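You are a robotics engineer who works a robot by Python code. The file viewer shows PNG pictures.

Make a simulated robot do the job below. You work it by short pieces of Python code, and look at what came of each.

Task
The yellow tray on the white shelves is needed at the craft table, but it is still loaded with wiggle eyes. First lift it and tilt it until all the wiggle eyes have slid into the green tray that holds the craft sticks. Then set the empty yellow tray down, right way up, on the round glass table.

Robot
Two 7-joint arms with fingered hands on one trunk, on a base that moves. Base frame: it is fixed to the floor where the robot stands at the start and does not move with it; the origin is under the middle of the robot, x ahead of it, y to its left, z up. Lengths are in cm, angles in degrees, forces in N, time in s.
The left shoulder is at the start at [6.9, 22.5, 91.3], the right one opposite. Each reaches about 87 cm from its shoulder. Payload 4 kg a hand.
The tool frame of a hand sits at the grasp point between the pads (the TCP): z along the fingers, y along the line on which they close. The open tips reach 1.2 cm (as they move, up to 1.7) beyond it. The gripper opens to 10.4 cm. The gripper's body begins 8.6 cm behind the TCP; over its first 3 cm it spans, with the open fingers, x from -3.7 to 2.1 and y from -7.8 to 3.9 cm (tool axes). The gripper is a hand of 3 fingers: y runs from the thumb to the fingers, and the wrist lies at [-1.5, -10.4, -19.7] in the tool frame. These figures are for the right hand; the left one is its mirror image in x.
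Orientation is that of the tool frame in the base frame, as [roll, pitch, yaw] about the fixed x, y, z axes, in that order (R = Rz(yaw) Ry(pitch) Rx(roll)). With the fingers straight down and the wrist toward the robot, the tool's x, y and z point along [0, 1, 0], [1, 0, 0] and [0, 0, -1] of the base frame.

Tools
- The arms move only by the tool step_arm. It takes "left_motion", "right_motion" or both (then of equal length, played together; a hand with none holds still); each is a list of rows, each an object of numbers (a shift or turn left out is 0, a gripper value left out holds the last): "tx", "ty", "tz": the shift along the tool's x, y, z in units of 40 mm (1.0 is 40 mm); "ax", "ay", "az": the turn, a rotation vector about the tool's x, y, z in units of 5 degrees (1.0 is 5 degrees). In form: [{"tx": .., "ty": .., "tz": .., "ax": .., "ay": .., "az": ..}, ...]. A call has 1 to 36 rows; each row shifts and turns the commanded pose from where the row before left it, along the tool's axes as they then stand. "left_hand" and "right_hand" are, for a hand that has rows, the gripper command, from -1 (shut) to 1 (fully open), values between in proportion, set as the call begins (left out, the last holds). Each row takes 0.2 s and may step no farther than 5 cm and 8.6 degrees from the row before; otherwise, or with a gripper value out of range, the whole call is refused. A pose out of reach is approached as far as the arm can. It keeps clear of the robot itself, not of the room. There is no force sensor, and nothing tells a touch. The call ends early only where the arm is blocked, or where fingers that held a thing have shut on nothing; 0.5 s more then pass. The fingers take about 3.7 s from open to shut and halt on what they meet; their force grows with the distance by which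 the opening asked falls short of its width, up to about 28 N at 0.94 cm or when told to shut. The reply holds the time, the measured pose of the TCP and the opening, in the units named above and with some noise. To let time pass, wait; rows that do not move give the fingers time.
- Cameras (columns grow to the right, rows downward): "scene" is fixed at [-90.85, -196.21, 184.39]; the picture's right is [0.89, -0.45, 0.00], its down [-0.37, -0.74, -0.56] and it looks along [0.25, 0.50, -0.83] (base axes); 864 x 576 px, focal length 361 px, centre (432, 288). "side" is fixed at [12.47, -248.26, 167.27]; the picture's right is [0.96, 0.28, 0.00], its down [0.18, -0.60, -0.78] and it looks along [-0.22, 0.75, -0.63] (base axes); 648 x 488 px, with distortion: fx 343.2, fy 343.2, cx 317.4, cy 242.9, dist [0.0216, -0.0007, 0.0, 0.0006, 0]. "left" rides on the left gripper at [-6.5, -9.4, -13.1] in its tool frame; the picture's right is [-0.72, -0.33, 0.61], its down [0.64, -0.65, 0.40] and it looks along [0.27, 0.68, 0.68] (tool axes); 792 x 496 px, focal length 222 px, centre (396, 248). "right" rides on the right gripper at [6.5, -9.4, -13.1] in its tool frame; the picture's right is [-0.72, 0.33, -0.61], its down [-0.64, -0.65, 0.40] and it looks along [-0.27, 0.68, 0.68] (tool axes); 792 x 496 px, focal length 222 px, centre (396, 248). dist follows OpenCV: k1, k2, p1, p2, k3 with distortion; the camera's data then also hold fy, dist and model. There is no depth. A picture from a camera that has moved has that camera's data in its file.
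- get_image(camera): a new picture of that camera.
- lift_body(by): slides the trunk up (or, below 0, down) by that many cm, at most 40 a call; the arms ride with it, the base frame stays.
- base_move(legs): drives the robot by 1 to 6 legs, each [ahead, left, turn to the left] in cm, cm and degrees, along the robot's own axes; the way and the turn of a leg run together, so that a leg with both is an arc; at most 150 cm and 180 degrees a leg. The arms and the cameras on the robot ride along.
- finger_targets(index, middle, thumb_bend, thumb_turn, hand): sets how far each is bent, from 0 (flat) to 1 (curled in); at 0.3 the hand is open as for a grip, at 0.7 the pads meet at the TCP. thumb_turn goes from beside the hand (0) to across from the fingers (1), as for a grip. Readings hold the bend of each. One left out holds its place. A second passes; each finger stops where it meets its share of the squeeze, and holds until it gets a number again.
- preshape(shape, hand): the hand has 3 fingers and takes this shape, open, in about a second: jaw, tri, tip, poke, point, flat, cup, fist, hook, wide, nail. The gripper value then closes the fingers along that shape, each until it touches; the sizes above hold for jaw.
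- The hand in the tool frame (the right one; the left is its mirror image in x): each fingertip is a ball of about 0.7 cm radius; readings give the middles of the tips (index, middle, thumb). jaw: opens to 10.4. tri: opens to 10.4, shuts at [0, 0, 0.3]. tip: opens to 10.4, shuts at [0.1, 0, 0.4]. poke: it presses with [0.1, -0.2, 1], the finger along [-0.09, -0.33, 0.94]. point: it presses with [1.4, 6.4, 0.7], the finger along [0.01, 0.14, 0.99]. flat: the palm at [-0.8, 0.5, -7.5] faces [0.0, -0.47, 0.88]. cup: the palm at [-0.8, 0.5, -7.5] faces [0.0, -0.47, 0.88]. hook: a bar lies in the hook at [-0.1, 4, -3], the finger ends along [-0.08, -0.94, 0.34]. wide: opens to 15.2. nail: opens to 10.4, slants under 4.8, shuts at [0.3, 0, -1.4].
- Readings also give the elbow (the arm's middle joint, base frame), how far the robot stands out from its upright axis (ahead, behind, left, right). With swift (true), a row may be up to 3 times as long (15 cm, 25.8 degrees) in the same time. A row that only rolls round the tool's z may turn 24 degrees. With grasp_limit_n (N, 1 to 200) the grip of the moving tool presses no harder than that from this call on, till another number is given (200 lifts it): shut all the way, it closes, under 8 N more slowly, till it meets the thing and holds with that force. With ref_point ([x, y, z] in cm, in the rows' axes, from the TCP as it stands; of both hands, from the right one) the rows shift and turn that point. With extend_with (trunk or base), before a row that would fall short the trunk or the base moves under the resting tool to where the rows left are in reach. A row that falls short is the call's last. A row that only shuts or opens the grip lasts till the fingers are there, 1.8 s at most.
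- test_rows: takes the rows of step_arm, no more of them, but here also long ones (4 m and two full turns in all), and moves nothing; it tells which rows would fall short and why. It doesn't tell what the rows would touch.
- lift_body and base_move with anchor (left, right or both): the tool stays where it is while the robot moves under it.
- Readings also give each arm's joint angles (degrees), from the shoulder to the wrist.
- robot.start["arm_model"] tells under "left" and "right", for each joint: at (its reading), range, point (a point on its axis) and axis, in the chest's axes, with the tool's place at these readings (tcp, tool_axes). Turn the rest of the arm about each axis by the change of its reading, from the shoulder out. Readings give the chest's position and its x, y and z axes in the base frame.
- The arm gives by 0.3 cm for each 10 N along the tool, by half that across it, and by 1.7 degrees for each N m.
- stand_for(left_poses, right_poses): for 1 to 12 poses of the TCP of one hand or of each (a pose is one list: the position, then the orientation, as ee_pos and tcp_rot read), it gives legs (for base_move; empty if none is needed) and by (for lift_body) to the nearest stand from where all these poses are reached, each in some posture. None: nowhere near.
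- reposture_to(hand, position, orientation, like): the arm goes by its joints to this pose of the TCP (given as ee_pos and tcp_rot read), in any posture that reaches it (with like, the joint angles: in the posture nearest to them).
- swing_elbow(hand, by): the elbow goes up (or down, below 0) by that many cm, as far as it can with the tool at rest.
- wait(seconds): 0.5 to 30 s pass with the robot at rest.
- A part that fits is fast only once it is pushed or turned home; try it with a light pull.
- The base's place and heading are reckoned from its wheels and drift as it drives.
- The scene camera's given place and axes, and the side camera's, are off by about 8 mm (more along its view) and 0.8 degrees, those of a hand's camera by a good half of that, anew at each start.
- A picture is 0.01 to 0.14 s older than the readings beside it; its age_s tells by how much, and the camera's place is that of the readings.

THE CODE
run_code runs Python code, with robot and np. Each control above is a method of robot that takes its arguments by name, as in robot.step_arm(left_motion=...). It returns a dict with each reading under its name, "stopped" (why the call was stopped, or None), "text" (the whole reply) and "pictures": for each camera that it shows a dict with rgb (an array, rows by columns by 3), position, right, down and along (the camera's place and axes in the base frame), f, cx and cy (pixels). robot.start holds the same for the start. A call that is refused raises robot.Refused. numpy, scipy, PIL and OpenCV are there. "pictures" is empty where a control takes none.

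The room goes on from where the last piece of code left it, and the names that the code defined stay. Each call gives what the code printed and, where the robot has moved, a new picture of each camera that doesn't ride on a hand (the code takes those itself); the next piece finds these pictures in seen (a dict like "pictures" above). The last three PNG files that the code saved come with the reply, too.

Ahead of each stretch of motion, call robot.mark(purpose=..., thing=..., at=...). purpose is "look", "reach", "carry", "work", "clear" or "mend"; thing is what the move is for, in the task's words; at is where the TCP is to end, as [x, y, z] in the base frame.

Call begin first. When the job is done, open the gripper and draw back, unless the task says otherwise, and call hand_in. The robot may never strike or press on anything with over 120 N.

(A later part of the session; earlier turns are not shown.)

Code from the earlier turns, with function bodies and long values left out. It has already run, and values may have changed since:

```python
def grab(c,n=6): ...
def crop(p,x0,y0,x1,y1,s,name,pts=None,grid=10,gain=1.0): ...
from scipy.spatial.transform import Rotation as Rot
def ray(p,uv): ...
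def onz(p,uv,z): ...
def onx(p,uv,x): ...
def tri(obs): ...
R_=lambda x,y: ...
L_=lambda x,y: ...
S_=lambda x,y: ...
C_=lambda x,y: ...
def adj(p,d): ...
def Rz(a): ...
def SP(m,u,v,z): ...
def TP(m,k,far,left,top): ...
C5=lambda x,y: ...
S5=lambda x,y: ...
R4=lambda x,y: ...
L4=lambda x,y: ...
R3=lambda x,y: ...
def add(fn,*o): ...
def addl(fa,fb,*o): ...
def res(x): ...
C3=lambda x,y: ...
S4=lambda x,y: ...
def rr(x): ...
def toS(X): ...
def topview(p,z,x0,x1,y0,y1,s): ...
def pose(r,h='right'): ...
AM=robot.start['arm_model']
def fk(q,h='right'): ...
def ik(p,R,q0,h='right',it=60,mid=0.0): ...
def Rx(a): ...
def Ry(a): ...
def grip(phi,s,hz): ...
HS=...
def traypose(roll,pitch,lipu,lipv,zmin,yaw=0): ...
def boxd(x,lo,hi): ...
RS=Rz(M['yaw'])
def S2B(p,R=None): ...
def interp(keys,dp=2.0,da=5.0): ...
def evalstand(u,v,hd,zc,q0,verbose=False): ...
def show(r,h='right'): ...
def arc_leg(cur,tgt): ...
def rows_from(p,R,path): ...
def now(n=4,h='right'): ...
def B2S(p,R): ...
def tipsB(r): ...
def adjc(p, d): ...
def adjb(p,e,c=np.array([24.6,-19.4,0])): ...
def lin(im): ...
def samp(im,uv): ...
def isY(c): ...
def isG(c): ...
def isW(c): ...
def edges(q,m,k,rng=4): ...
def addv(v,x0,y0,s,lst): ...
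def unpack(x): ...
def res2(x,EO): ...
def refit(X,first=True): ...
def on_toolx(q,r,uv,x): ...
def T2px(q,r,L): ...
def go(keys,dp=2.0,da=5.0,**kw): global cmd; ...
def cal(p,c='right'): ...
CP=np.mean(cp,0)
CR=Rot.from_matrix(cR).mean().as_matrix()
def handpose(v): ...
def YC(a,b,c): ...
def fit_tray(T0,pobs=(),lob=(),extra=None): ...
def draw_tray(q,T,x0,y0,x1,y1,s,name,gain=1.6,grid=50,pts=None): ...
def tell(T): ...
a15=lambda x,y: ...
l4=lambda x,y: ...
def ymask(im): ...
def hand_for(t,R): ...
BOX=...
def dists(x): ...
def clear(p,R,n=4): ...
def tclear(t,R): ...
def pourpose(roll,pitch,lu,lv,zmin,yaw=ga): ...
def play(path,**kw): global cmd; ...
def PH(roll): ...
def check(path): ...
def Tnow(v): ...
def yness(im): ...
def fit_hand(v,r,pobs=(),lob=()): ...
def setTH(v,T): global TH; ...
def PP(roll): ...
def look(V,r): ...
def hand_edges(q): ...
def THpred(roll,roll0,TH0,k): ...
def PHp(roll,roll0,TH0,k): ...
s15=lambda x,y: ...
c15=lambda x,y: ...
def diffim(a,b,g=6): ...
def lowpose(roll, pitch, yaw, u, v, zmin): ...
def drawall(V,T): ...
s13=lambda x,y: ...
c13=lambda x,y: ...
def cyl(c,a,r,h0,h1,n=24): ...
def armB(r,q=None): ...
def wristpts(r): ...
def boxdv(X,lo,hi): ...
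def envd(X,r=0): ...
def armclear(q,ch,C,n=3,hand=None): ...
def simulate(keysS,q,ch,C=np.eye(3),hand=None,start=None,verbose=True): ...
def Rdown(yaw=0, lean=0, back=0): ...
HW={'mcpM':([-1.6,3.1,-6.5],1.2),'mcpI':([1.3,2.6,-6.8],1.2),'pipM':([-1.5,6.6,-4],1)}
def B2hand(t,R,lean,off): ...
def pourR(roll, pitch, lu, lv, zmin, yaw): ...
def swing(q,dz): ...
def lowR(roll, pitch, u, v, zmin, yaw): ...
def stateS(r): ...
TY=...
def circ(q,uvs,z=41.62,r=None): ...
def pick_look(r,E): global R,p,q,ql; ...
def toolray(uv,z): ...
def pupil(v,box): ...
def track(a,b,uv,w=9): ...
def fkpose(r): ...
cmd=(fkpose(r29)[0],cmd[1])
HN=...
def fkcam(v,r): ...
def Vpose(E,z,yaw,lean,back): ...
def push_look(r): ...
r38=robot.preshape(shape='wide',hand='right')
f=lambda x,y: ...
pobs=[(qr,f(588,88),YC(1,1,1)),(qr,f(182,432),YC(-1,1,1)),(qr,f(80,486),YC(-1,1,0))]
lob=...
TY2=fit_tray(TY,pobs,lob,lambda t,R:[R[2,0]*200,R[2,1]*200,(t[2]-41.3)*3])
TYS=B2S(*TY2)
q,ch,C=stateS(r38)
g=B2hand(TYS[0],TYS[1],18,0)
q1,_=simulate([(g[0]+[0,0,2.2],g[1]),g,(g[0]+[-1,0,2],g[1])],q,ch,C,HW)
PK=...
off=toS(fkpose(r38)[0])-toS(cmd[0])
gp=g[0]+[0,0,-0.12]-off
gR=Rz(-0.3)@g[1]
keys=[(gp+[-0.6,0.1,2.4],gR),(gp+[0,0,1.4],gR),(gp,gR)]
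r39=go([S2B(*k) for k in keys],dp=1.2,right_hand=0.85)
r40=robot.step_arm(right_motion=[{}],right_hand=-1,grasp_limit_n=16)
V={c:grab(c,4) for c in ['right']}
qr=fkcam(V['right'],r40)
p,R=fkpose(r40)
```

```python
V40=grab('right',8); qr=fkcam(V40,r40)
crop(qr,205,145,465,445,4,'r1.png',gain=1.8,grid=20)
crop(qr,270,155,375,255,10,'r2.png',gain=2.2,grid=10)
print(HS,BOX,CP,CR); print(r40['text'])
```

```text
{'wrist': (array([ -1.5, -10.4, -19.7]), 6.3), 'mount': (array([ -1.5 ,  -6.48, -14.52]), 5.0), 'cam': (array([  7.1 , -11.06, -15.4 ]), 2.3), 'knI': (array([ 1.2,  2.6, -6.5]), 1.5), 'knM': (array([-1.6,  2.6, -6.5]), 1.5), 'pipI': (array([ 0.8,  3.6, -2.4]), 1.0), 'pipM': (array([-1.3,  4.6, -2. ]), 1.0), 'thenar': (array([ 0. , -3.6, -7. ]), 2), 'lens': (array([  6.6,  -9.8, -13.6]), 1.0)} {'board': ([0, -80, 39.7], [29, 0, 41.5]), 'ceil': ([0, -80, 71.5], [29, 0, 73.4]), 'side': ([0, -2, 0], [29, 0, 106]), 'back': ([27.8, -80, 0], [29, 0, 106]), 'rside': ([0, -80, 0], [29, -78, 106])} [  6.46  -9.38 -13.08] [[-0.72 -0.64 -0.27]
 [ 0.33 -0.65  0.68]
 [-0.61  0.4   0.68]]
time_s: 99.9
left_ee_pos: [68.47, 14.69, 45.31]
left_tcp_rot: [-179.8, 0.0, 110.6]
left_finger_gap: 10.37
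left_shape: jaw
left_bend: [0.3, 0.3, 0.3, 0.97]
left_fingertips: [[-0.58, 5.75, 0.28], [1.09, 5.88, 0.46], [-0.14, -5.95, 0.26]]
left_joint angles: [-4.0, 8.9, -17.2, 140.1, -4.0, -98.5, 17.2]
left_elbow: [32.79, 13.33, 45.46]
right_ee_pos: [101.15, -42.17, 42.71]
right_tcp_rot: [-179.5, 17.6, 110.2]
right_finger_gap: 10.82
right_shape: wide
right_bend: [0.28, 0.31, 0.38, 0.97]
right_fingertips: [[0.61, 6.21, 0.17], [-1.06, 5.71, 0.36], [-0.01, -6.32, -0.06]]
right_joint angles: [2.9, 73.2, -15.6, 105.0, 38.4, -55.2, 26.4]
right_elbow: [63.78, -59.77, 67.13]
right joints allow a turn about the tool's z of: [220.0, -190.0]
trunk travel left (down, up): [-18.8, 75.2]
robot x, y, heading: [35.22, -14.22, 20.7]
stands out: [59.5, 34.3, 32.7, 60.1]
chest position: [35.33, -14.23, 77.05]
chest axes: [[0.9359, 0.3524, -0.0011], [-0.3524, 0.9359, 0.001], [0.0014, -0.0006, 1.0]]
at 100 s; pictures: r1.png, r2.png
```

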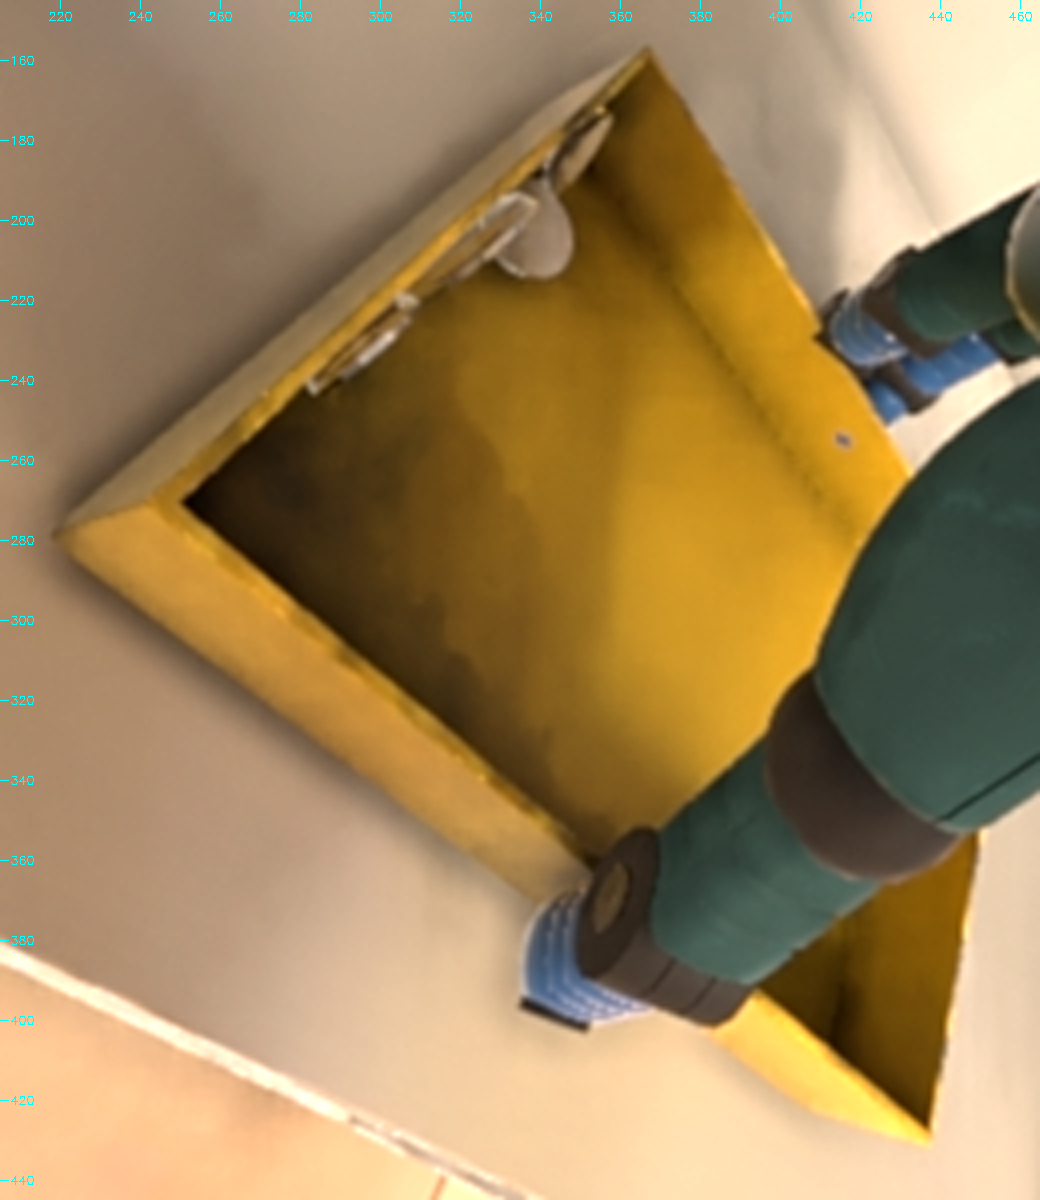

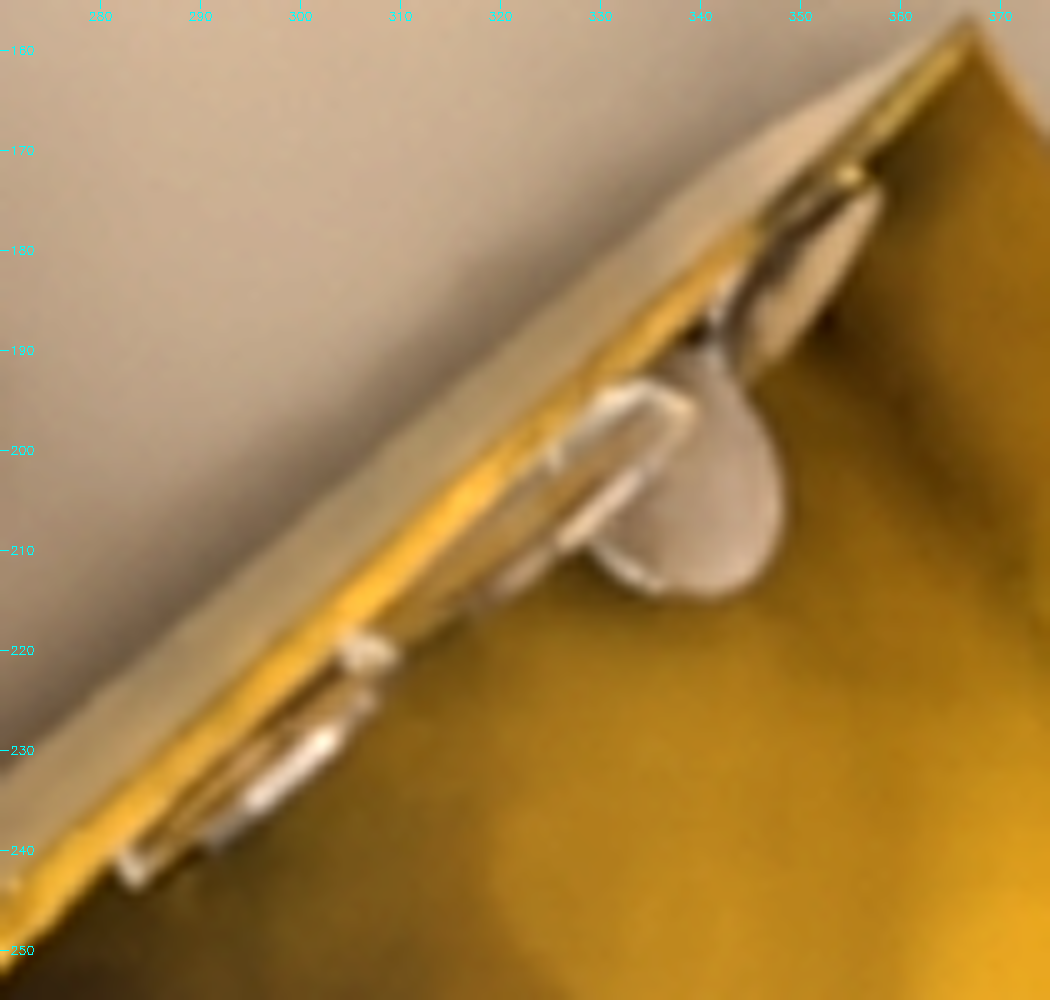

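```python
f=lambda x,y:np.array([205+x/4,145+y/4])
pobs=[(qr,f(650,46),YC(1,1,1)),(qr,f(150,498),YC(-1,1,1)),(qr,f(50,535),YC(-1,1,0)),(qr,f(934,1146),YC(-1,-1,1)),(qr,f(820,1114),YC(-1,-1,0))]
lob=[(qr,f(912,468),YC(1,1,1),YC(1,-1,1)),(qr,f(985,840),YC(1,-1,1),YC(-1,-1,1))]
TY3=fit_tray(TY2,pobs,lob); t,R=B2S(*TY3); print(t,Rot.from_matrix(R).as_euler('xyz',degrees=True))
p,Rh=fkpose(r40); TH=(Rh.T@(TY3[0]-p),Rh.T@TY3[1])
print([ (TY3[1].T@(p+Rh@t-TY3[0])).round(2) for t in np.array(r40['right_fingertips'])])
print(AM['left']['range'])
MX=np.diag([-1.,1,1]); MY=np.diag([1.,-1,1])
def LR(yaw,lean): return MY@Rdown(yaw,lean)@MX     # mirror image: yaw counts clockwise
def LV(E,z,yaw,lean,back):
    t,R=Vpose([E[0],-E[1]],z,yaw,lean,back); return MY@t,MY@R@MX
BODY={'palm':([-.4,-1,-9],3),'thenar':([0,-3.6,-7],2),'knI':([1.2,2.6,-6.5],1.5),'knM':([-1.6,2.8,-6.5],1.5),'mount':([-1.5,-6.5,-14.5],5),'wrist':([-1.5,-10.4,-19.7],5.3),'cam':([7.1,-11.06,-15.4],2.6),'lens':([6.6,-9.8,-13.6],1.4)}
SN=dict(BODY,**HN,tI=([.3,1.3,-1.4],.7),tT=([.2,-1.3,-1.4],.7))
SW=dict(BODY,pipI=([.9,5.8,-3.8],1.1),pipM=([-1.4,6,-3.7],1.1),tI=([.6,6.2,.2],.8),tM=([-1.1,5.9,.3],.8),tT=([0,-6.3,0],.9),ipT=([0,-6,-2.3],1),mcpT=([0,-5,-4.7],1.3))
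def spheres(q,h,ch,C,M):
    p,R,P,A=fk(q,h); p=ch+C@p; R=C@R; P=ch+P@C.T
    m=MX if h=='left' else np.eye(3)
    S=[(k,p+R@m@np.array(c,float),r) for k,(c,r) in M.items()]
    S+=[('fore',x,4.8) for x in np.linspace(P[3],P[5],10)[1:-1]]+[('elbow',P[3],6.5)]
    return S
def between(S1,S2,n=3): return sorted((round(float(np.linalg.norm(a[1]-b[1])-a[2]-b[2]),1),a[0],b[0]) for a in S1 for b in S2)[:n]
def toenv(S,n=3,skip=()): return sorted((round(float(d),1),k,b) for k,x,r in S for b,d in envd(x,r).items() if (k,b) not in skip)[:n]
def follow(keys,q,h,ch,C,cb=None):
    p,R,_,_=fk(q,h); prev=(ch+C@p,C@R); out=[]
    for k in keys:
        qs=[]
        for p,R in interp([prev,k],2,5):
            q,e=ik(C.T@(p-ch),C.T@R,q,h); qs.append((q,e))
        out.append(qs); prev=k
    return out
q,ch,C=stateS(r40); qL=np.array(r40['left_joint angles'])
for tyaw,tz in [(90,35.5),(90,33),(105,35.5),(105,33),(75,35.5)]:
    Rt=Rz(tyaw); tc=np.array([-1.3,-16.8,tz])-Rt@[0,-3.8,0]
    hk=[hand_for(np.array([4,-54,43.5]),Rz(5)),hand_for(np.array([-9,-42,42]),Rz(40)),hand_for(np.array([-11.5,-25,37]),Rz(80)),hand_for(tc,Rt)]
    qR=follow(hk,q,'right',ch,C)[-1][-1][0]; SR=spheres(qR,'right',ch,C,SW)
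    print('catch',tyaw,tz,tc,np.round(qR),toenv(SR))
    for yaw,lean in [(90,25),(75,25),(65,20),(65,10),(80,35)]:
        o=[]
        for E in ([5.8,-16.8],[-0.8,-16.8]):
            t,R=LV(E,40.5,yaw,lean,1.35); ql_,e=ik(C.T@(t-ch),C.T@R,[50,35,-50,100,80,-50,-50],'left'); SL=spheres(ql_,'left',ch,C,SN)
            o.append((between(SL,SR,1),[x for x in toenv(SL,30) if x[2]!='board'][:1]))
        print('   ',yaw,lean,np.round(ql_),round(e,3),o[0][1],o[1][0])
```

```text
res [-0.28  0.09  0.15 -0.06 -0.05  0.08  0.95  0.65 -2.45 -0.86  0.17  0.16]
[  8.97 -56.    41.41] [-0.59  0.47 -0.32]
[array([6.61, 0.56, 1.11]), array([ 6.09, -1.08,  1.42]), array([-5.92,  0.19,  1.48])]
[[-66.0, 170.0], [-23.0, 147.0], [-147.0, 147.0], [2.0, 144.0], [-164.0, 164.0], [-115.0, 115.0], [-172.0, 172.0]]
catch 90 35.5 [ -5.1 -16.8  35.5] [ 19.  60. -55. 130.  51. -44. -31.] [(3.8, 'pipM', 'board'), (4.0, 'tM', 'board'), (4.4, 'knM', 'board')]
    90 25 [ 40.  25. -65. 112.  30. -60. -12.] 0.0 [(-3.7, 'fore', 'side')] [(0.5, 'palm', 'palm')]
    75 25 [ 36.  21. -64. 114.  16. -69.   2.] 0.0 [(-1.3, 'fore', 'side')] [(0.3, 'palm', 'palm')]
    65 20 [ 36.  19. -63. 114.  14. -75.  12.] 0.0 [(-1.2, 'fore', 'side')] [(0.8, 'palm', 'palm')]
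    65 10 [ 38.  22. -61. 112.  27. -71.  13.] 0.0 [(-3.7, 'fore', 'side')] [(1.5, 'mcpT', 'knM')]
    80 35 [ 33.  21. -66. 115.   6. -67.  -5.] 0.0 [(0.4, 'fore', 'side')] [(-1.1, 'palm', 'palm')]
catch 90 33 [ -5.1 -16.8  33. ] [ 18.  59. -56. 126.  49. -42. -33.] [(3.9, 'pipM', 'board'), (4.0, 'knM', 'board'), (4.7, 'palm', 'board')]
    90 25 [ 40.  25. -65. 112.  30. -60. -12.] 0.0 [(-3.7, 'fore', 'side')] [(0.7, 'knI', 'mount')]
    75 25 [ 36.  21. -64. 114.  16. -69.   2.] 0.0 [(-1.3, 'fore', 'side')] [(0.9, 'palm', 'mount')]
    65 20 [ 36.  19. -63. 114.  14. -75.  12.] 0.0 [(-1.2, 'fore', 'side')] [(1.3, 'palm', 'mount')]
    65 10 [ 38.  22. -61. 112.  27. -71.  13.] 0.0 [(-3.7, 'fore', 'side')] [(2.5, 'knI', 'mount')]
    80 35 [ 33.  21. -66. 115.   6. -67.  -5.] 0.0 [(0.4, 'fore', 'side')] [(0.2, 'palm', 'mount')]
catch 105 35.5 [ -4.97 -17.78  35.5 ] [ 28.  65. -62. 125.  73. -40. -56.] [(3.4, 'ipT', 'board'), (3.7, 'tT', 'board'), (4.0, 'mcpT', 'board')]
    90 25 [ 40.  25. -65. 112.  30. -60. -12.] 0.0 [(-3.7, 'fore', 'side')] [(0.2, 'knI', 'palm')]
    75 25 [ 36.  21. -64. 114.  16. -69.   2.] 0.0 [(-1.3, 'fore', 'side')] [(0.5, 'palm', 'palm')]
    65 20 [ 36.  19. -63. 114.  14. -75.  12.] 0.0 [(-1.2, 'fore', 'side')] [(1.0, 'palm', 'palm')]
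    65 10 [ 38.  22. -61. 112.  27. -71.  13.] 0.0 [(-3.7, 'fore', 'side')] [(2.3, 'palm', 'palm')]
    80 35 [ 33.  21. -66. 115.   6. -67.  -5.] 0.0 [(0.4, 'fore', 'side')] [(-0.8, 'palm', 'palm')]
catch 105 33 [ -4.97 -17.78  33.  ] [ 28.  63. -64. 122.  72. -38. -58.] [(4.0, 'mcpT', 'board'), (4.3, 'ipT', 'board'), (4.3, 'palm', 'board')]
    90 25 [ 40.  25. -65. 112.  30. -60. -12.] 0.0 [(-3.7, 'fore', 'side')] [(0.4, 'knI', 'mount')]
    75 25 [ 36.  21. -64. 114.  16. -69.   2.] 0.0 [(-1.3, 'fore', 'side')] [(0.7, 'knI', 'mount')]
    65 20 [ 36.  19. -63. 114.  14. -75.  12.] 0.0 [(-1.2, 'fore', 'side')] [(1.2, 'knI', 'mount')]
    65 10 [ 38.  22. -61. 112.  27. -71.  13.] 0.0 [(-3.7, 'fore', 'side')] [(1.8, 'knI', 'mount')]
    80 35 [ 33.  21. -66. 115.   6. -67.  -5.] 0.0 [(0.4, 'fore', 'side')] [(0.4, 'knI', 'mount')]
catch 75 35.5 [ -4.97 -15.82  35.5 ] [ 11.  52. -49. 132.  32. -54. -14.] [(2.0, 'pipM', 'board'), (2.7, 'tM', 'board'), (3.5, 'knM', 'board')]
    90 25 [ 40.  25. -65. 112.  30. -60. -12.] 0.0 [(-3.7, 'fore', 'side')] [(0.3, 'palm', 'palm')]
    75 25 [ 36.  21. -64. 114.  16. -69.   2.] 0.0 [(-1.3, 'fore', 'side')] [(0.1, 'palm', 'palm')]
    65 20 [ 36.  19. -63. 114.  14. -75.  12.] 0.0 [(-1.2, 'fore', 'side')] [(-0.1, 'mcpT', 'knM')]
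    65 10 [ 38.  22. -61. 112.  27. -71.  13.] 0.0 [(-3.7, 'fore', 'side')] [(0.5, 'mcpT', 'knM')]
    80 35 [ 33.  21. -66. 115.   6. -67.  -5.] 0.0 [(0.4, 'fore', 'side')] [(-1.2, 'palm', 'palm')]
at 100 s; pictures: none, as the robot has not moved
```

```python
def swingh(q,dz,h):
    q=np.array(q,float); p0,R0,P,_=fk(q,h); z0=P[3][2]
    for i in range(200):
        pc,Rc,P,A=fk(q,h); J=np.vstack([np.cross(A,pc-P).T/20,A.T]); n=np.linalg.svd(J)[2][-1]
        g=fk(q+n,h)[2][3][2]-P[3][2]
        if abs(g)<0.01 or (P[3][2]-z0)/dz>=1: break
        q,_=ik(p0,R0,q+n*np.sign(g*dz)*1.5,h)
    return q
pL,RL=B2S(*pose(r40,'left'))
for du,dv in [(0,0),(-6,-10),(-6,-16),(0,-16),(-10,-16)]:
    c2=ch+[du,dv,0]
    Rt=Rz(100)@Rx(-12); tc=np.array([-1.2,-16.8,35.3])-Rt@[0,-4.8,0]
    hk=[hand_for(np.array([4,-54,43.5]),Rz(5)),hand_for(np.array([-9,-42,42]),Rz(40)),hand_for(np.array([-11.5,-25,37]),Rz(80)),hand_for(tc,Rt)]
    qR=follow(hk,q,'right',c2,C)[-1][-1][0]; SR=spheres(qR,'right',c2,C,SW)
    print('BASE',du,dv,tc,np.round(qR),toenv(SR,1),tclear(tc,Rt)['board'])
    for yaw,lean in [(75,25),(68,25)]:
        ks=[LV([-9,0],45,50,15,1.35),LV([-4,-13],44,yaw,lean,1.35),LV([5.8,-16.8],42,yaw,lean,1.35),LV([-0.6,-16.8],40.5,yaw,lean,1.35)]
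        F=follow(ks,qL,'left',c2,C)
        for f_ in F:
            SL=spheres(f_[-1][0],'left',c2,C,SN); print('   ',yaw,lean,np.round(f_[-1][0]),round(f_[-1][1],3),between(SL,SR,2),[x for x in toenv(SL,30) if x[2]!='board'][:2])
    F=follow(hk[::-1][1:3]+[hand_for(*lowR(*k)) for k in PK],qR,'right',c2,C)
    for f_ in F[2::2]+F[-1:]: print('  pour',np.round(f_[-1][0]),round(f_[-1][1],3),armclear(f_[-1][0],c2,C,2,HW))
```

```text
.] 0.128 [(8.4, 'pipI', 'pipM'), (10.0, 'pipI', 'knM')] [(3.9, 'knM', 'side'), (3.9, 'pipM', 'side')]
    68 25 [  6.   3. -45. 126.  -1. -85. -27.] 0.0 [(4.0, 'knI', 'palm'), (4.2, 'knI', 'mount')] [(5.6, 'mount', 'side'), (7.4, 'mcpT', 'side')]
    68 25 [ 19.  -2. -38. 104.   4. -76. -29.] 0.0 [(7.0, 'cam', 'palm'), (7.0, 'lens', 'palm')] [(1.8, 'fore', 'side'), (2.1, 'wrist', 'side')]
    68 25 [ 10.  -1. -45. 113.  -2. -77. -26.] 0.0 [(3.8, 'palm', 'palm'), (4.1, 'palm', 'mount')] [(6.0, 'wrist', 'side'), (6.2, 'mount', 'side')]
  pour [-13.  94.  -9. 118.  63. -30.  43.] 0.0 [(3.0, 'wrist', 'ceil'), (4.4, 'wr2', 'ceil')]
  pour [ -4.  75.  -9. 109. 116. -28.  13.] 0.0 [(2.6, 'cam', 'ceil'), (3.4, 'wrist', 'ceil')]
  pour [  9.  58. -16.  97. 122. -32.  15.] 0.0 [(4.2, 'cam', 'ceil'), (5.4, 'pipM', 'back')]
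  pour [  6.  42.  -5.  82. 143. -45.  14.] 0.0 [(3.7, 'wrist', 'board'), (4.2, 'mount', 'board')]
  pour [  3.  39.  -3.  82. 149. -41.  21.] 0.0 [(0.8, 'wrist', 'board'), (1.9, 'mount', 'board')]
BASE -6 -10 [ -5.82 -17.62  34.3 ] [ 30.  47. -65. 119.  40. -40. -34.] [(5.7, 'ipT', 'board')] 1.0
    75 25 [ -5.  31. -12. 141.  31. -83. -19.] 0.0 [(9.9, 'pipI', 'pipM'), (10.7, 'pipI', 'knM')] [(4.0, 'pipM', 'side'), (4.2, 'knM', 'side')]
    75 25 [ 13.  24. -32. 126.  28. -77. -32.] 0.0 [(3.7, 'knI', 'palm'), (4.1, 'knI', 'mount')] [(4.8, 'mount', 'side'), (6.2, 'wrist', 'side')]
    75 25 [ 26.  17. -32. 103.  30. -69. -37.] 0.0 [(8.0, 'lens', 'knM'), (8.2, 'cam', 'knM')] [(0.6, 'fore', 'side'), (0.9, 'wrist', 'side')]
    75 25 [ 17.  19. -36. 114.  24. -71. -34.] 0.0 [(3.9, 'palm', 'palm'), (4.3, 'palm', 'mount')] [(4.6, 'wrist', 'side'), (5.4, 'mount', 'side')]
    68 25 [ -5.  31. -12. 141.  31. -83. -19.] 0.0 [(9.9, 'pipI', 'pipM'), (10.7, 'pipI', 'knM')] [(4.0, 'pipM', 'side'), (4.2, 'knM', 'side')]
    68 25 [ 12.  22. -33. 127.  20. -79. -26.] 0.0 [(4.0, 'knI', 'palm'), (4.2, 'knI', 'mount')] [(5.6, 'mount', 'side'), (7.4, 'mcpT', 'side')]
    68 25 [ 25.  15. -32. 105.  23. -71. -30.] 0.0 [(7.0, 'cam', 'palm'), (7.0, 'lens', 'palm')] [(1.9, 'fore', 'side'), (2.1, 'wrist', 'side')]
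    68 25 [ 16.  17. -36. 115.  17. -72. -27.] 0.0 [(3.8, 'palm', 'palm'), (4.1, 'palm', 'mount')] [(6.0, 'wrist', 'side'), (6.2, 'mount', 'side')]
  pour [ 11.  65. -16. 118.  47. -61.  42.] 0.0 [(3.0, 'wrist', 'ceil'), (4.4, 'wr2', 'ceil')]
  pour [ 12.  50. -10. 109.  75. -44.  39.] 0.0 [(2.6, 'cam', 'ceil'), (4.4, 'lens', 'ceil')]
  pour [ 19.  35. -12.  92.  87. -39.  35.] 0.0 [(4.2, 'cam', 'ceil'), (5.3, 'pipM', 'back')]
  pour [ 15.  23.   1.  79. 113. -44.  26.] 0.0 [(3.5, 'fore', 'board'), (4.0, 'wrist', 'board')]
  pour [ 12.  19.   3.  80. 118. -40.  34.] 0.0 [(1.3, 'wrist', 'board'), (1.9, 'mount', 'board')]
BASE -6 -16 [ -5.82 -17.62  34.3 ] [ 36.  37. -70. 115.  33. -44. -25.] [(5.7, 'ipT', 'board')] 1.0
    75 25 [-10.  35.  -1. 139.  42. -80. -27.] 0.0 [(9.9, 'pipI', 'pipM'), (10.7, 'pipI', 'knM')] [(4.0, 'pipM', 'side'), (4.2, 'knM', 'side')]
    75 25 [  8.  30. -24. 129.  36. -75. -39.] 0.0 [(3.7, 'knI', 'palm'), (4.1, 'knI', 'mount')] [(4.8, 'mount', 'side'), (6.2, 'wrist', 'side')]
    75 25 [ 21.  23. -26. 107.  36. -70. -43.] 0.0 [(8.0, 'lens', 'knM'), (8.2, 'cam', 'knM')] [(0.9, 'fore', 'side'), (0.9, 'wrist', 'side')]
    75 25 [ 12.  24. -29. 118.  31. -70. -40.] 0.0 [(3.9, 'palm', 'palm'), (4.3, 'palm', 'mount')] [(4.6, 'wrist', 'side'), (5.4, 'mount', 'side')]
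    68 25 [-10.  35.  -1. 139.  42. -80. -27.] 0.0 [(9.9, 'pipI', 'pipM'), (10.7, 'pipI', 'knM')] [(4.0, 'pipM', 'side'), (4.2, 'knM', 'side')]
    68 25 [  7.  28. -24. 130.  28. -77. -33.] 0.0 [(4.0, 'knI', 'palm'), (4.2, 'knI', 'mount')] [(5.6, 'mount', 'side'), (7.4, 'mcpT', 'side')]
    68 25 [ 20.  21. -26. 109.  29. -71. -36.] 0.0 [(7.0, 'cam', 'palm'), (7.0, 'lens', 'palm')] [(2.1, 'wrist', 'side'), (2.3, 'fore', 'side')]
    68 25 [ 11.  22. -29. 119.  24. -71. -33.] 0.0 [(3.8, 'palm', 'palm'), (4.1, 'palm', 'mount')] [(6.0, 'wrist', 'side'), (6.2, 'mount', 'side')]
  pour [ 15.  55. -19. 122.  38. -71.  46.] 0.0 [(3.0, 'wrist', 'ceil'), (4.5, 'mount', 'ceil')]
  pour [ 14.  40. -11. 112.  60. -50.  47.] 0.0 [(2.6, 'cam', 'ceil'), (4.4, 'lens', 'ceil')]
  pour [ 20.  27. -13.  95.  73. -40.  43.] 0.0 [(4.2, 'cam', 'ceil'), (5.3, 'pipM', 'back')]
  pour [ 15.  15.   0.  83. 103. -41.  30.] 0.0 [(3.3, 'fore', 'board'), (3.9, 'wrist', 'board')]
  pour [ 12.  11.   3.  83. 108. -37.  37.] 0.0 [(1.4, 'wrist', 'board'), (1.9, 'mount', 'board')]
BASE 0 -16 [ -5.82 -17.62  34.3 ] [  5.  23. -49. 123.  27. -61. -53.] [(5.7, 'ipT', 'board')] 1.0
    75 25 [-23.  33.   2. 143.  41. -78. -29.] 0.184 [(9.6, 'pipI', 'pipM'), (11.0, 'knI', 'pipM')] [(3.7, 'knM', 'side'), (3.8, 'mcpM', 'side')]
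    75 25 [ -3.  27. -23. 139.  30. -78. -41.] 0.0 [(3.7, 'knI', 'palm'), (4.1, 'knI', 'mount')] [(4.8, 'mount', 'side'), (6.2, 'wrist', 'side')]
    75 25 [ 12.  20. -25. 119.  31. -75. -43.] 0.0 [(8.0, 'lens', 'knM'), (8.2, 'cam', 'knM')] [(0.9, 'fore', 'side'), (0.9, 'wrist', 'side')]
    75 25 [  2.  22. -29. 128.  25. -73. -42.] 0.0 [(3.9, 'palm', 'palm'), (4.3, 'palm', 'mount')] [(4.6, 'wrist', 'side'), (5.4, 'mount', 'side')]
    68 25 [-23.  33.   2. 143.  41. -78. -29.] 0.184 [(9.6, 'pipI', 'pipM'), (11.0, 'knI', 'pipM')] [(3.7, 'knM', 'side'), (3.8, 'mcpM', 'side')]
    68 25 [ -5.  23. -24. 140.  22. -80. -37.] 0.0 [(4.0, 'knI', 'palm'), (4.2, 'knI', 'mount')] [(5.6, 'mount', 'side'), (7.4, 'mcpT', 'side')]
    68 25 [ 10.  17. -25. 120.  23. -76. -38.] 0.0 [(7.0, 'cam', 'palm'), (7.0, 'lens', 'palm')] [(2.1, 'wrist', 'side'), (2.4, 'fore', 'side')]
    68 25 [ -0.  19. -29. 129.  18. -75. -37.] 0.0 [(3.8, 'palm', 'palm'), (4.1, 'palm', 'mount')] [(6.0, 'wrist', 'side'), (6.2, 'mount', 'side')]
  pour [  6.  -5.  16. 133.  11. -99.  -8.] 0.0 [(3.7, 'wrist', 'ceil'), (4.3, 'wr2', 'ceil')]
  pour [ 15. -21.  31. 125.  34. -98.   6.] 0.0 [(2.6, 'cam', 'ceil'), (3.4, 'wrist', 'ceil')]
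  pour [ 18. -22.  31. 108.  44. -84.  17.] 0.0 [(4.2, 'cam', 'ceil'), (5.4, 'pipM', 'back')]
  pour [ 19. -22.  43.  97.  66. -80.  28.] 0.0 [(3.2, 'fore', 'board'), (4.0, 'wrist', 'board')]
  pour [ 13. -22.  39.  97.  73. -71.  40.] 0.0 [(1.5, 'wrist', 'board'), (1.8, 'fore', 'board')]
BASE -10 -16 [ -5.82 -17.62  34.3 ] [ 40.  37. -69. 109.  41. -41. -30.] [(5.7, 'ipT', 'board')] 1.0
    75 25 [ -3.  34.  -2. 132.  42. -81. -28.] 0.0 [(9.9, 'pipI', 'pipM'), (10.7, 'pipI', 'knM')] [(4.0, 'pipM', 'side'), (4.2, 'knM', 'side')]
    75 25 [ 13.  28. -22. 122.  38. -74. -42.] 0.0 [(3.7, 'knI', 'palm'), (4.1, 'knI', 'mount')] [(4.8, 'mount', 'side'), (6.2, 'wrist', 'side')]
    75 25 [ 27.  21. -25.  98.  39. -68. -47.] 0.0 [(8.0, 'lens', 'knM'), (8.2, 'cam', 'knM')] [(0.9, 'wrist', 'side'), (1.1, 'fore', 'side')]
    75 25 [ 17.  22. -27. 110.  34. -69. -43.] 0.0 [(3.9, 'palm', 'palm'), (4.3, 'palm', 'mount')] [(4.6, 'wrist', 'side'), (5.4, 'mount', 'side')]
    68 25 [ -3.  34.  -2. 132.  42. -81. -28.] 0.0 [(9.9, 'pipI', 'pipM'), (10.7, 'pipI', 'knM')] [(4.0, 'pipM', 'side'), (4.2, 'knM', 'side')]
    68 25 [ 12.  26. -23. 123.  31. -76. -35.] 0.0 [(4.0, 'knI', 'palm'), (4.2, 'knI', 'mount')] [(5.6, 'mount', 'side'), (7.4, 'mcpT', 'side')]
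    68 25 [ 25.  19. -25. 100.  31. -69. -39.] 0.0 [(7.0, 'cam', 'palm'), (7.0, 'lens', 'palm')] [(2.1, 'wrist', 'side'), (2.5, 'fore', 'side')]
    68 25 [ 16.  21. -27. 112.  27. -70. -36.] 0.0 [(3.8, 'palm', 'palm'), (4.1, 'palm', 'mount')] [(6.0, 'wrist', 'side'), (6.2, 'mount', 'side')]
  pour [ 21.  52. -21. 114.  39. -70.  43.] 0.0 [(3.0, 'wrist', 'ceil'), (4.4, 'wr2', 'ceil')]
  pour [ 20.  37. -12. 104.  62. -50.  43.] 0.0 [(2.6, 'cam', 'ceil'), (4.4, 'lens', 'ceil')]
  pour [ 26.  24. -12.  85.  76. -41.  37.] 0.0 [(4.2, 'cam', 'ceil'), (5.3, 'pipM', 'back')]
  pour [ 22.  14.   3.  73. 104. -43.  26.] 0.0 [(3.5, 'fore', 'board'), (4.0, 'wrist', 'board')]
  pour [ 19.  10.   5.  74. 108. -39.  34.] 0.0 [(1.2, 'wrist', 'board'), (1.9, 'mount', 'board')]
at 100 s; pictures: none, as the robot has not moved
```

```python
Rt=Rz(100)@Rx(-10); tc=np.array([-1.2,-16.8,35.2])-Rt@[0,-4.5,0]; CATCH=(tc,Rt)
robot.mark(purpose='mend',thing='yellow tray, to catch the two spilled wiggle eyes',at=[float(x) for x in S2B(hand_for(*CATCH)[0])])
r41=go([(cmd[0]+RS@[-0.5,0,2.2],cmd[1])],dp=0.8)
V41=grab('right',6); qr=fkcam(V41,r41)
def Tfk(r): p,R=fkpose(r); return p+R@TH[0],R@TH[1]
draw_tray(qr,Tfk(r41),200,120,500,460,3.2,'r0.png',gain=1.6)
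```

```text
t 100.9 stopped None
   right_ee_pos [100.66, -42.3, 44.73]
   right_tcp_rot [-179.8, 17.6, 110.1]
   right_finger_gap 10.88
   right_bend [0.29, 0.32, 0.38, 0.96]
   right_fingertips [[0.61, 6.07, 0.21], [-1.06, 5.71, 0.36], [0.1, -6.32, -0.13]]
   right_joint angles [1.4, 75.8, -13.2, 107.6, 40.5, -56.4, 27.2]
   robot x, y, heading [35.22, -14.22, 20.7]
   chest position [35.37, -14.25, 77.05]
   in shelf frame [  8.84 -55.82  44.73]
   err [ 0.25 -0.05 -0.42] [0.38 0.34 0.46]
at 101 s; pictures: scene, side, r0.png
```

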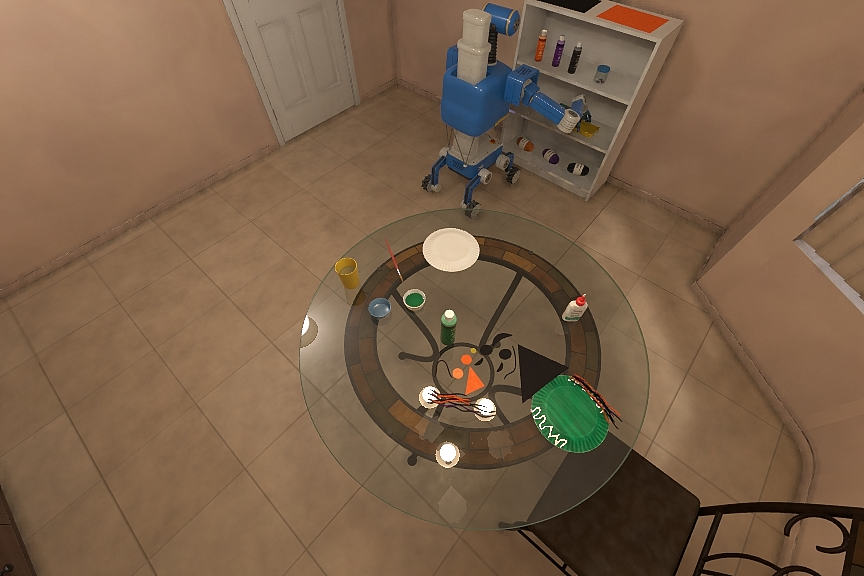

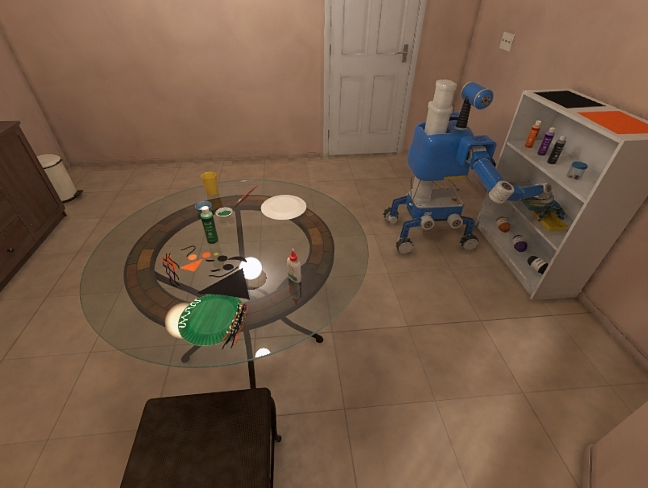

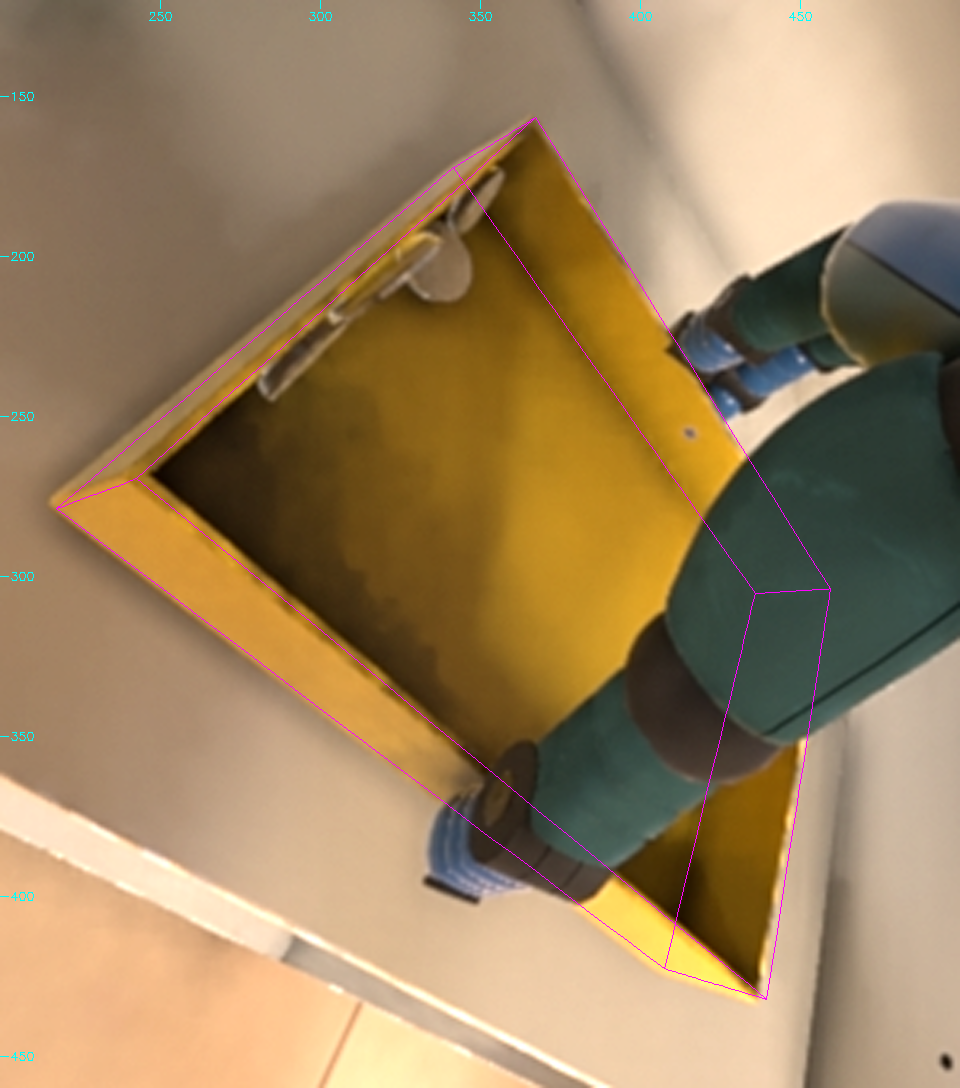

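```python
def ride(c,ra,rb):
    a=ra['robot x, y, heading']; b=rb['robot x, y, heading']; D=Rz(b[2]-a[2])
    return D@(c[0]-[a[0],a[1],ra['chest position'][2]])+[b[0],b[1],rb['chest position'][2]],D@c[1]
r42=robot.base_move(legs=[[-10,-5,0]]); show(r42); cmd=ride(cmd,r41,r42)
r43=robot.preshape(shape='nail',hand='left'); show(r43,'left')
def fkL(r):
    c=np.array(r['chest position']); C=np.array(r['chest axes']).T; p,R,P,A=fk(r['left_joint angles'],'left'); return c+C@p,C@R
cmdL=fkL(r43); print(B2S(*cmdL)); print(B2S(*Tfk(r43)), toS(fkpose(r43)[0])-toS(cmd[0]))
q,ch,C=stateS(r43); qL=np.array(r43['left_joint angles'])
tk=[(np.array([-9,-50,43.3]),Rz(28)),(np.array([-13.5,-35,40]),Rz(65)@Rx(-5)),(np.array([-13,-23,35]),Rz(92)@Rx(-9)),CATCH]
hk=[hand_for(*k) for k in tk]
FR=follow(hk,q,'right',ch,C); qR=FR[-1][-1][0]; SR=spheres(qR,'right',ch,C,SW)
for f_ in FR: print(np.round(f_[-1][0]),round(f_[-1][1],3),min(toenv(spheres(x[0],'right',ch,C,SW),1) for x in f_))
print([tclear(*k)['board'] for k in interp([B2S(*Tfk(r43))]+tk,3,8)])
LY,LL=70,28
lk=[LV([-10,-4],45,35,14,1.35),LV([-4,-14],44.5,LY,LL,1.35),LV([4.5,-16.8],43,LY,LL,1.35),LV([5.7,-16.8],40.5,LY,LL,1.35),LV([-0.8,-16.8],40.5,LY,LL,1.35)]
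for f_ in follow(lk,qL,'left',ch,C):
    SLs=[spheres(x[0],'left',ch,C,SN) for x in f_]
    print(np.round(f_[-1][0]),round(f_[-1][1],3),min(between(S,SR,1) for S in SLs),min([x for x in toenv(S,30) if x[2]!='board'][:2] for S in SLs))
Vl=grab('left',4); crop(Vl,0,0,792,496,1.6,'l.png',gain=1.6,grid=50)
```

```text
t 102.5 stopped None
   right_ee_pos [93.13, -50.41, 44.76]
   right_tcp_rot [-179.7, 17.6, 110.1]
   right_finger_gap 10.87
   right_bend [0.29, 0.32, 0.38, 0.97]
   right_fingertips [[0.61, 6.07, 0.21], [-1.06, 5.71, 0.36], [-0.08, -6.44, -0.05]]
   right_joint angles [1.5, 75.9, -13.2, 107.7, 40.5, -56.4, 27.2]
   robot x, y, heading [27.27, -22.57, 20.5]
   chest position [27.72, -22.27, 77.14]
   in shelf frame [ -1.11 -60.65  44.76]
t 103.4 stopped None
   left_ee_pos [61.02, 6.65, 45.28]
   left_tcp_rot [-179.8, 0.0, 110.6]
   left_finger_gap 9.79
   left_bend [0.31, 0.9, 0.3, 0.97]
   left_fingertips [[-0.07, 5.84, 0.17], [0.9, -0.27, -4.18], [-0.14, -5.95, 0.26]]
   left_joint angles [-4.0, 8.9, -17.2, 140.2, -4.0, -98.5, 17.2]
   robot x, y, heading [27.29, -22.57, 20.5]
   chest position [27.73, -22.27, 77.14]
   in shelf frame [-10.39   4.17  45.28]
(array([-10.55,   4.31,  45.51]), array([[ 0.01,  1.  ,  0.  ],
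       [ 1.  , -0.01,  0.  ],
       [ 0.  ,  0.  , -1.  ]]))
(array([ -1.6 , -60.69,  43.51]), array([[ 1.  ,  0.01,  0.01],
       [-0.01,  1.  ,  0.01],
       [-0.01, -0.01,  1.  ]])) [ 0.78  0.19 -0.3 ]
[-17.  86.  -8. 127.  44. -40.  17.] 0.0 [(2.2, 'tI', 'board')]
[ -3.  79. -31. 137.  39. -36.  -9.] 0.0 [(3.9, 'tM', 'board')]
[ 16.  63. -55. 129.  44. -37. -36.] 0.0 [(9.5, 'tM', 'board')]
[ 33.  52. -62. 113.  60. -36. -50.] 0.0 [(5.3, 'ipT', 'board')]
[1.9, 1.9, 1.9, 1.8, 1.8, 1.5, 1.3, 1.4, 2.0, 2.7, 3.5, 3.6, 3.9, 4.2, 4.7, 4.9, 3.0, 1.2, 1.0, 1.1]
[  6.  16. -29. 134.   4. -93.  -1.] 0.0 [(7.8, 'pipI', 'pipM')] [(4.7, 'pipI', 'side'), (5.4, 'knM', 'side')]
[ 23.  17. -39. 116.  17. -76. -23.] 0.0 [(2.6, 'knI', 'mount')] [(5.2, 'pipM', 'side'), (5.5, 'knM', 'side')]
[ 33.  12. -37.  96.  21. -67. -27.] 0.0 [(3.3, 'knI', 'mount')] [(3.0, 'wrist', 'side'), (3.1, 'fore', 'side')]
[ 33.  11. -38.  91.  21. -63. -29.] 0.0 [(5.1, 'lens', 'knM')] [(2.3, 'fore', 'side'), (2.4, 'wrist', 'side')]
[ 25.  13. -41. 104.  15. -68. -24.] 0.0 [(2.7, 'palm', 'palm')] [(3.2, 'wrist', 'side'), (3.5, 'fore', 'side')]
at 105 s; pictures: scene, side, l.png
```

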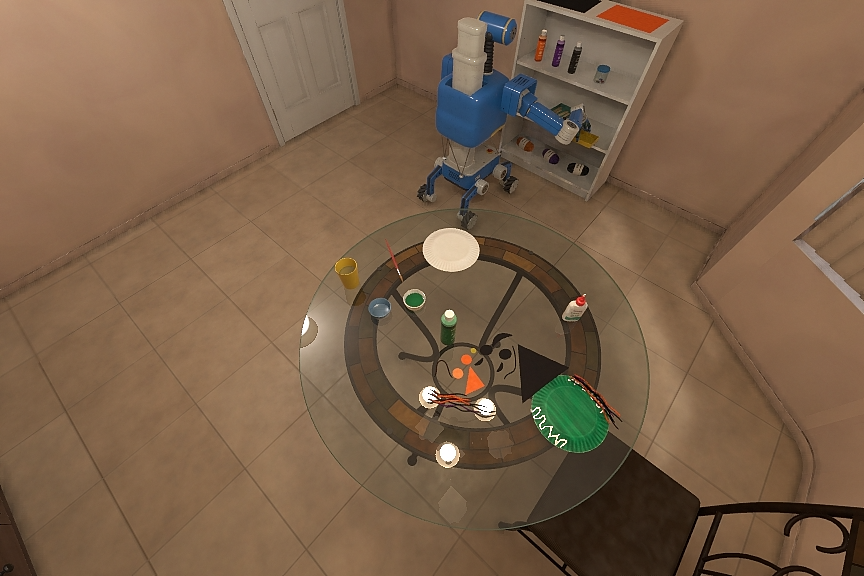

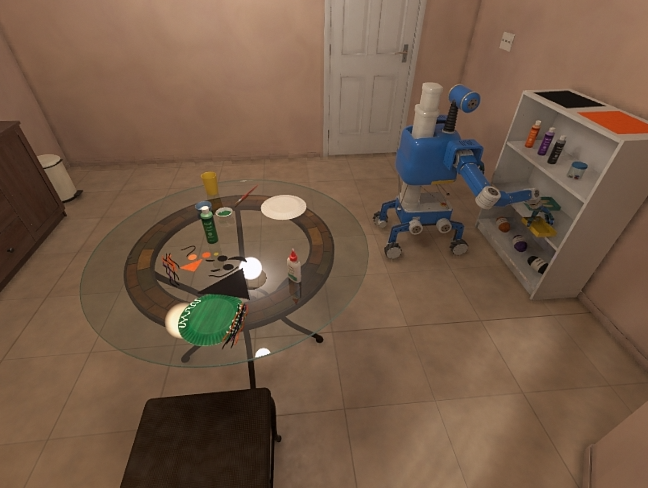

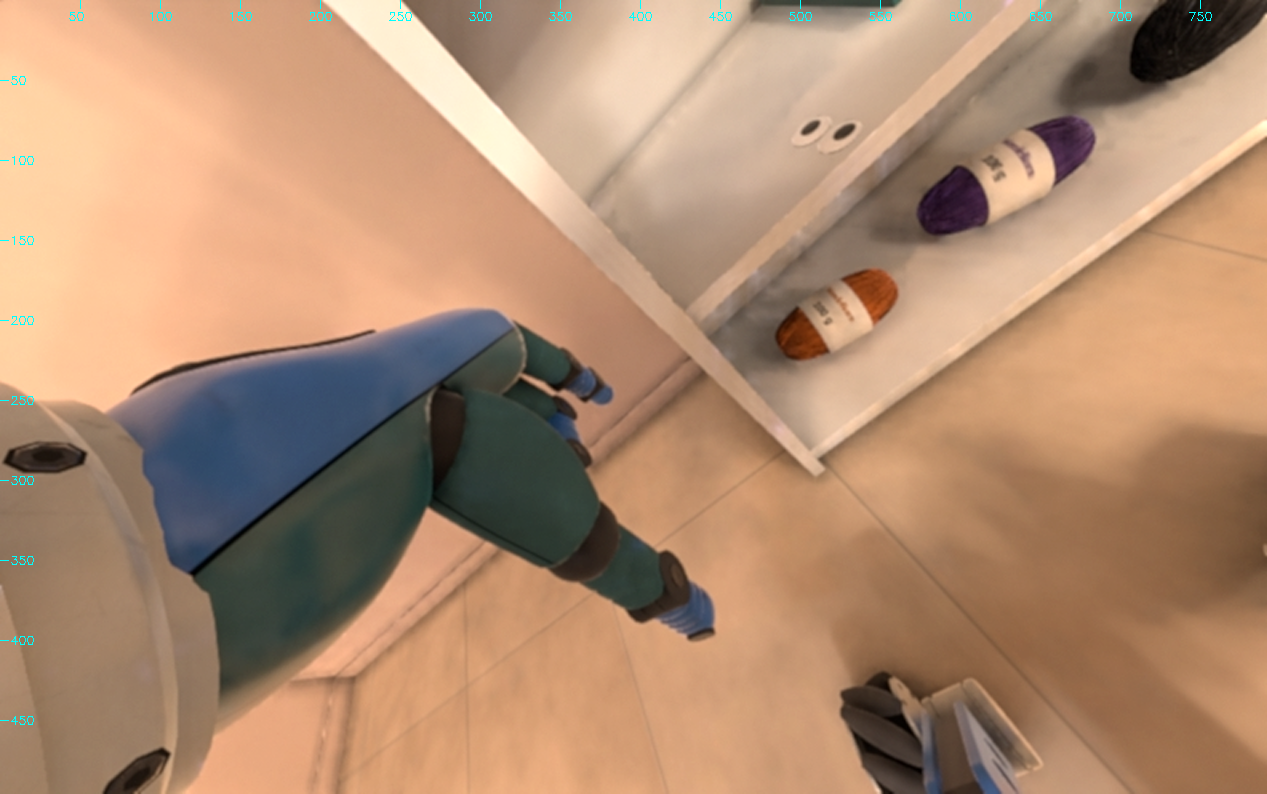

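```python
from scipy.interpolate import PchipInterpolator
def spl(keys,N,ease=0.2,wa=0.35):
    P=np.array([k[0] for k in keys]); Qs=Rot.from_matrix([k[1] for k in keys]).as_quat()
    for i in range(1,len(Qs)):
        if Qs[i]@Qs[i-1]<0: Qs[i]*=-1
    d=[np.hypot(np.linalg.norm(b[0]-a[0]),wa*np.degrees(Rot.from_matrix(a[1].T@b[1]).magnitude())) for a,b in zip(keys[:-1],keys[1:])]
    s=np.r_[0,np.cumsum(d)]; t=(np.arange(N)+.5)/N; w=np.minimum(1,np.minimum(t,1-t)/ease+.15) if ease else np.ones(N)
    ss=np.cumsum(w)/w.sum()*s[-1]
    return list(zip(PchipInterpolator(s,P)(ss),Rot.from_quat(PchipInterpolator(s,Qs)(ss)).as_matrix()))
def steps(c,path):
    R=rows_from(*c,path); return max(4*np.linalg.norm([r['tx'],r['ty'],r['tz']]) for r in R),max(5*np.linalg.norm([r['ax'],r['ay'],r['az']]) for r in R)
cmd=(fkpose(r43)[0],cmd[1])
N=30
tk[2]=(np.array([-12,-20,33.8]),Rz(96)@Rx(-9))
pR=spl([B2S(*cmd)]+[hand_for(*k) for k in tk[:3]],N)
hov=LV([3.5,-16.8],43.6,LY,LL,1.35)
pLs=spl([B2S(*cmdL),lk[0],lk[1],hov],24); pLs+= [pLs[-1]]*(N-24)
FR=follow(pR,q,'right',ch,C); FL=follow(pLs,qL,'left',ch,C)
for i in range(0,N,3):
    a=spheres(FR[i+2][-1][0],'right',ch,C,SW); b=spheres(FL[i+2][-1][0],'left',ch,C,SN); p,R=pR[i+2]
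    print(i+2,between(b,a,1),toenv(a,1),toenv(b,1),tclear(p+R@TH[0],R@TH[1])['board'])
pR=[S2B(*k) for k in pR]; pLs=[S2B(*k) for k in pLs]
print(steps(cmd,pR),steps(cmdL,pLs))
print(robot.test_rows(right_motion=rows_from(*cmd,pR),left_motion=rows_from(*cmdL,pLs))['text'])
```

```text
2 [(40.5, 'cam', 'cam')] [(2.3, 'tI', 'board')] [(5.2, 'pipI', 'side')] 1.9
5 [(37.8, 'cam', 'cam')] [(2.2, 'tI', 'board')] [(5.0, 'pipI', 'side')] 1.9
8 [(35.2, 'cam', 'cam')] [(3.2, 'tI', 'board')] [(5.2, 'pipM', 'side')] 1.8
11 [(28.3, 'pipI', 'pipI')] [(5.0, 'tM', 'board')] [(6.8, 'pipM', 'side')] 1.9
14 [(19.2, 'pipI', 'pipI')] [(7.0, 'tM', 'board')] [(6.1, 'pipM', 'board')] 2.5
17 [(13.0, 'knI', 'pipM')] [(8.8, 'tM', 'board')] [(4.1, 'tI', 'board')] 3.4
20 [(11.4, 'knI', 'pipM')] [(9.8, 'tM', 'board')] [(2.9, 'tI', 'board')] 3.7
23 [(11.7, 'cam', 'pipM')] [(10.7, 'tM', 'board')] [(2.5, 'tI', 'board')] 4.3
26 [(10.3, 'cam', 'knM')] [(11.4, 'tM', 'board')] [(2.5, 'tI', 'board')] 4.4
29 [(10.1, 'cam', 'knM')] [(11.7, 'tM', 'board')] [(2.5, 'tI', 'board')] 4.0
(np.float64(1.8783921076628651), np.float64(4.14155732741192)) (np.float64(1.8856735741115382), np.float64(5.429450215246562))
every row is in reach
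left fingertips at the last pose, as now bent (base frame): [[87.2, -10.7, 43.3], [82.0, -7.1, 48.1], [79.5, -1.9, 43.3]]
right fingertips at the last pose, as now bent (base frame): [[64.3, -11.4, 35.0], [65.9, -11.0, 35.6], [70.4, -22.4, 35.4]]
at 107 s; pictures: scene, side
```

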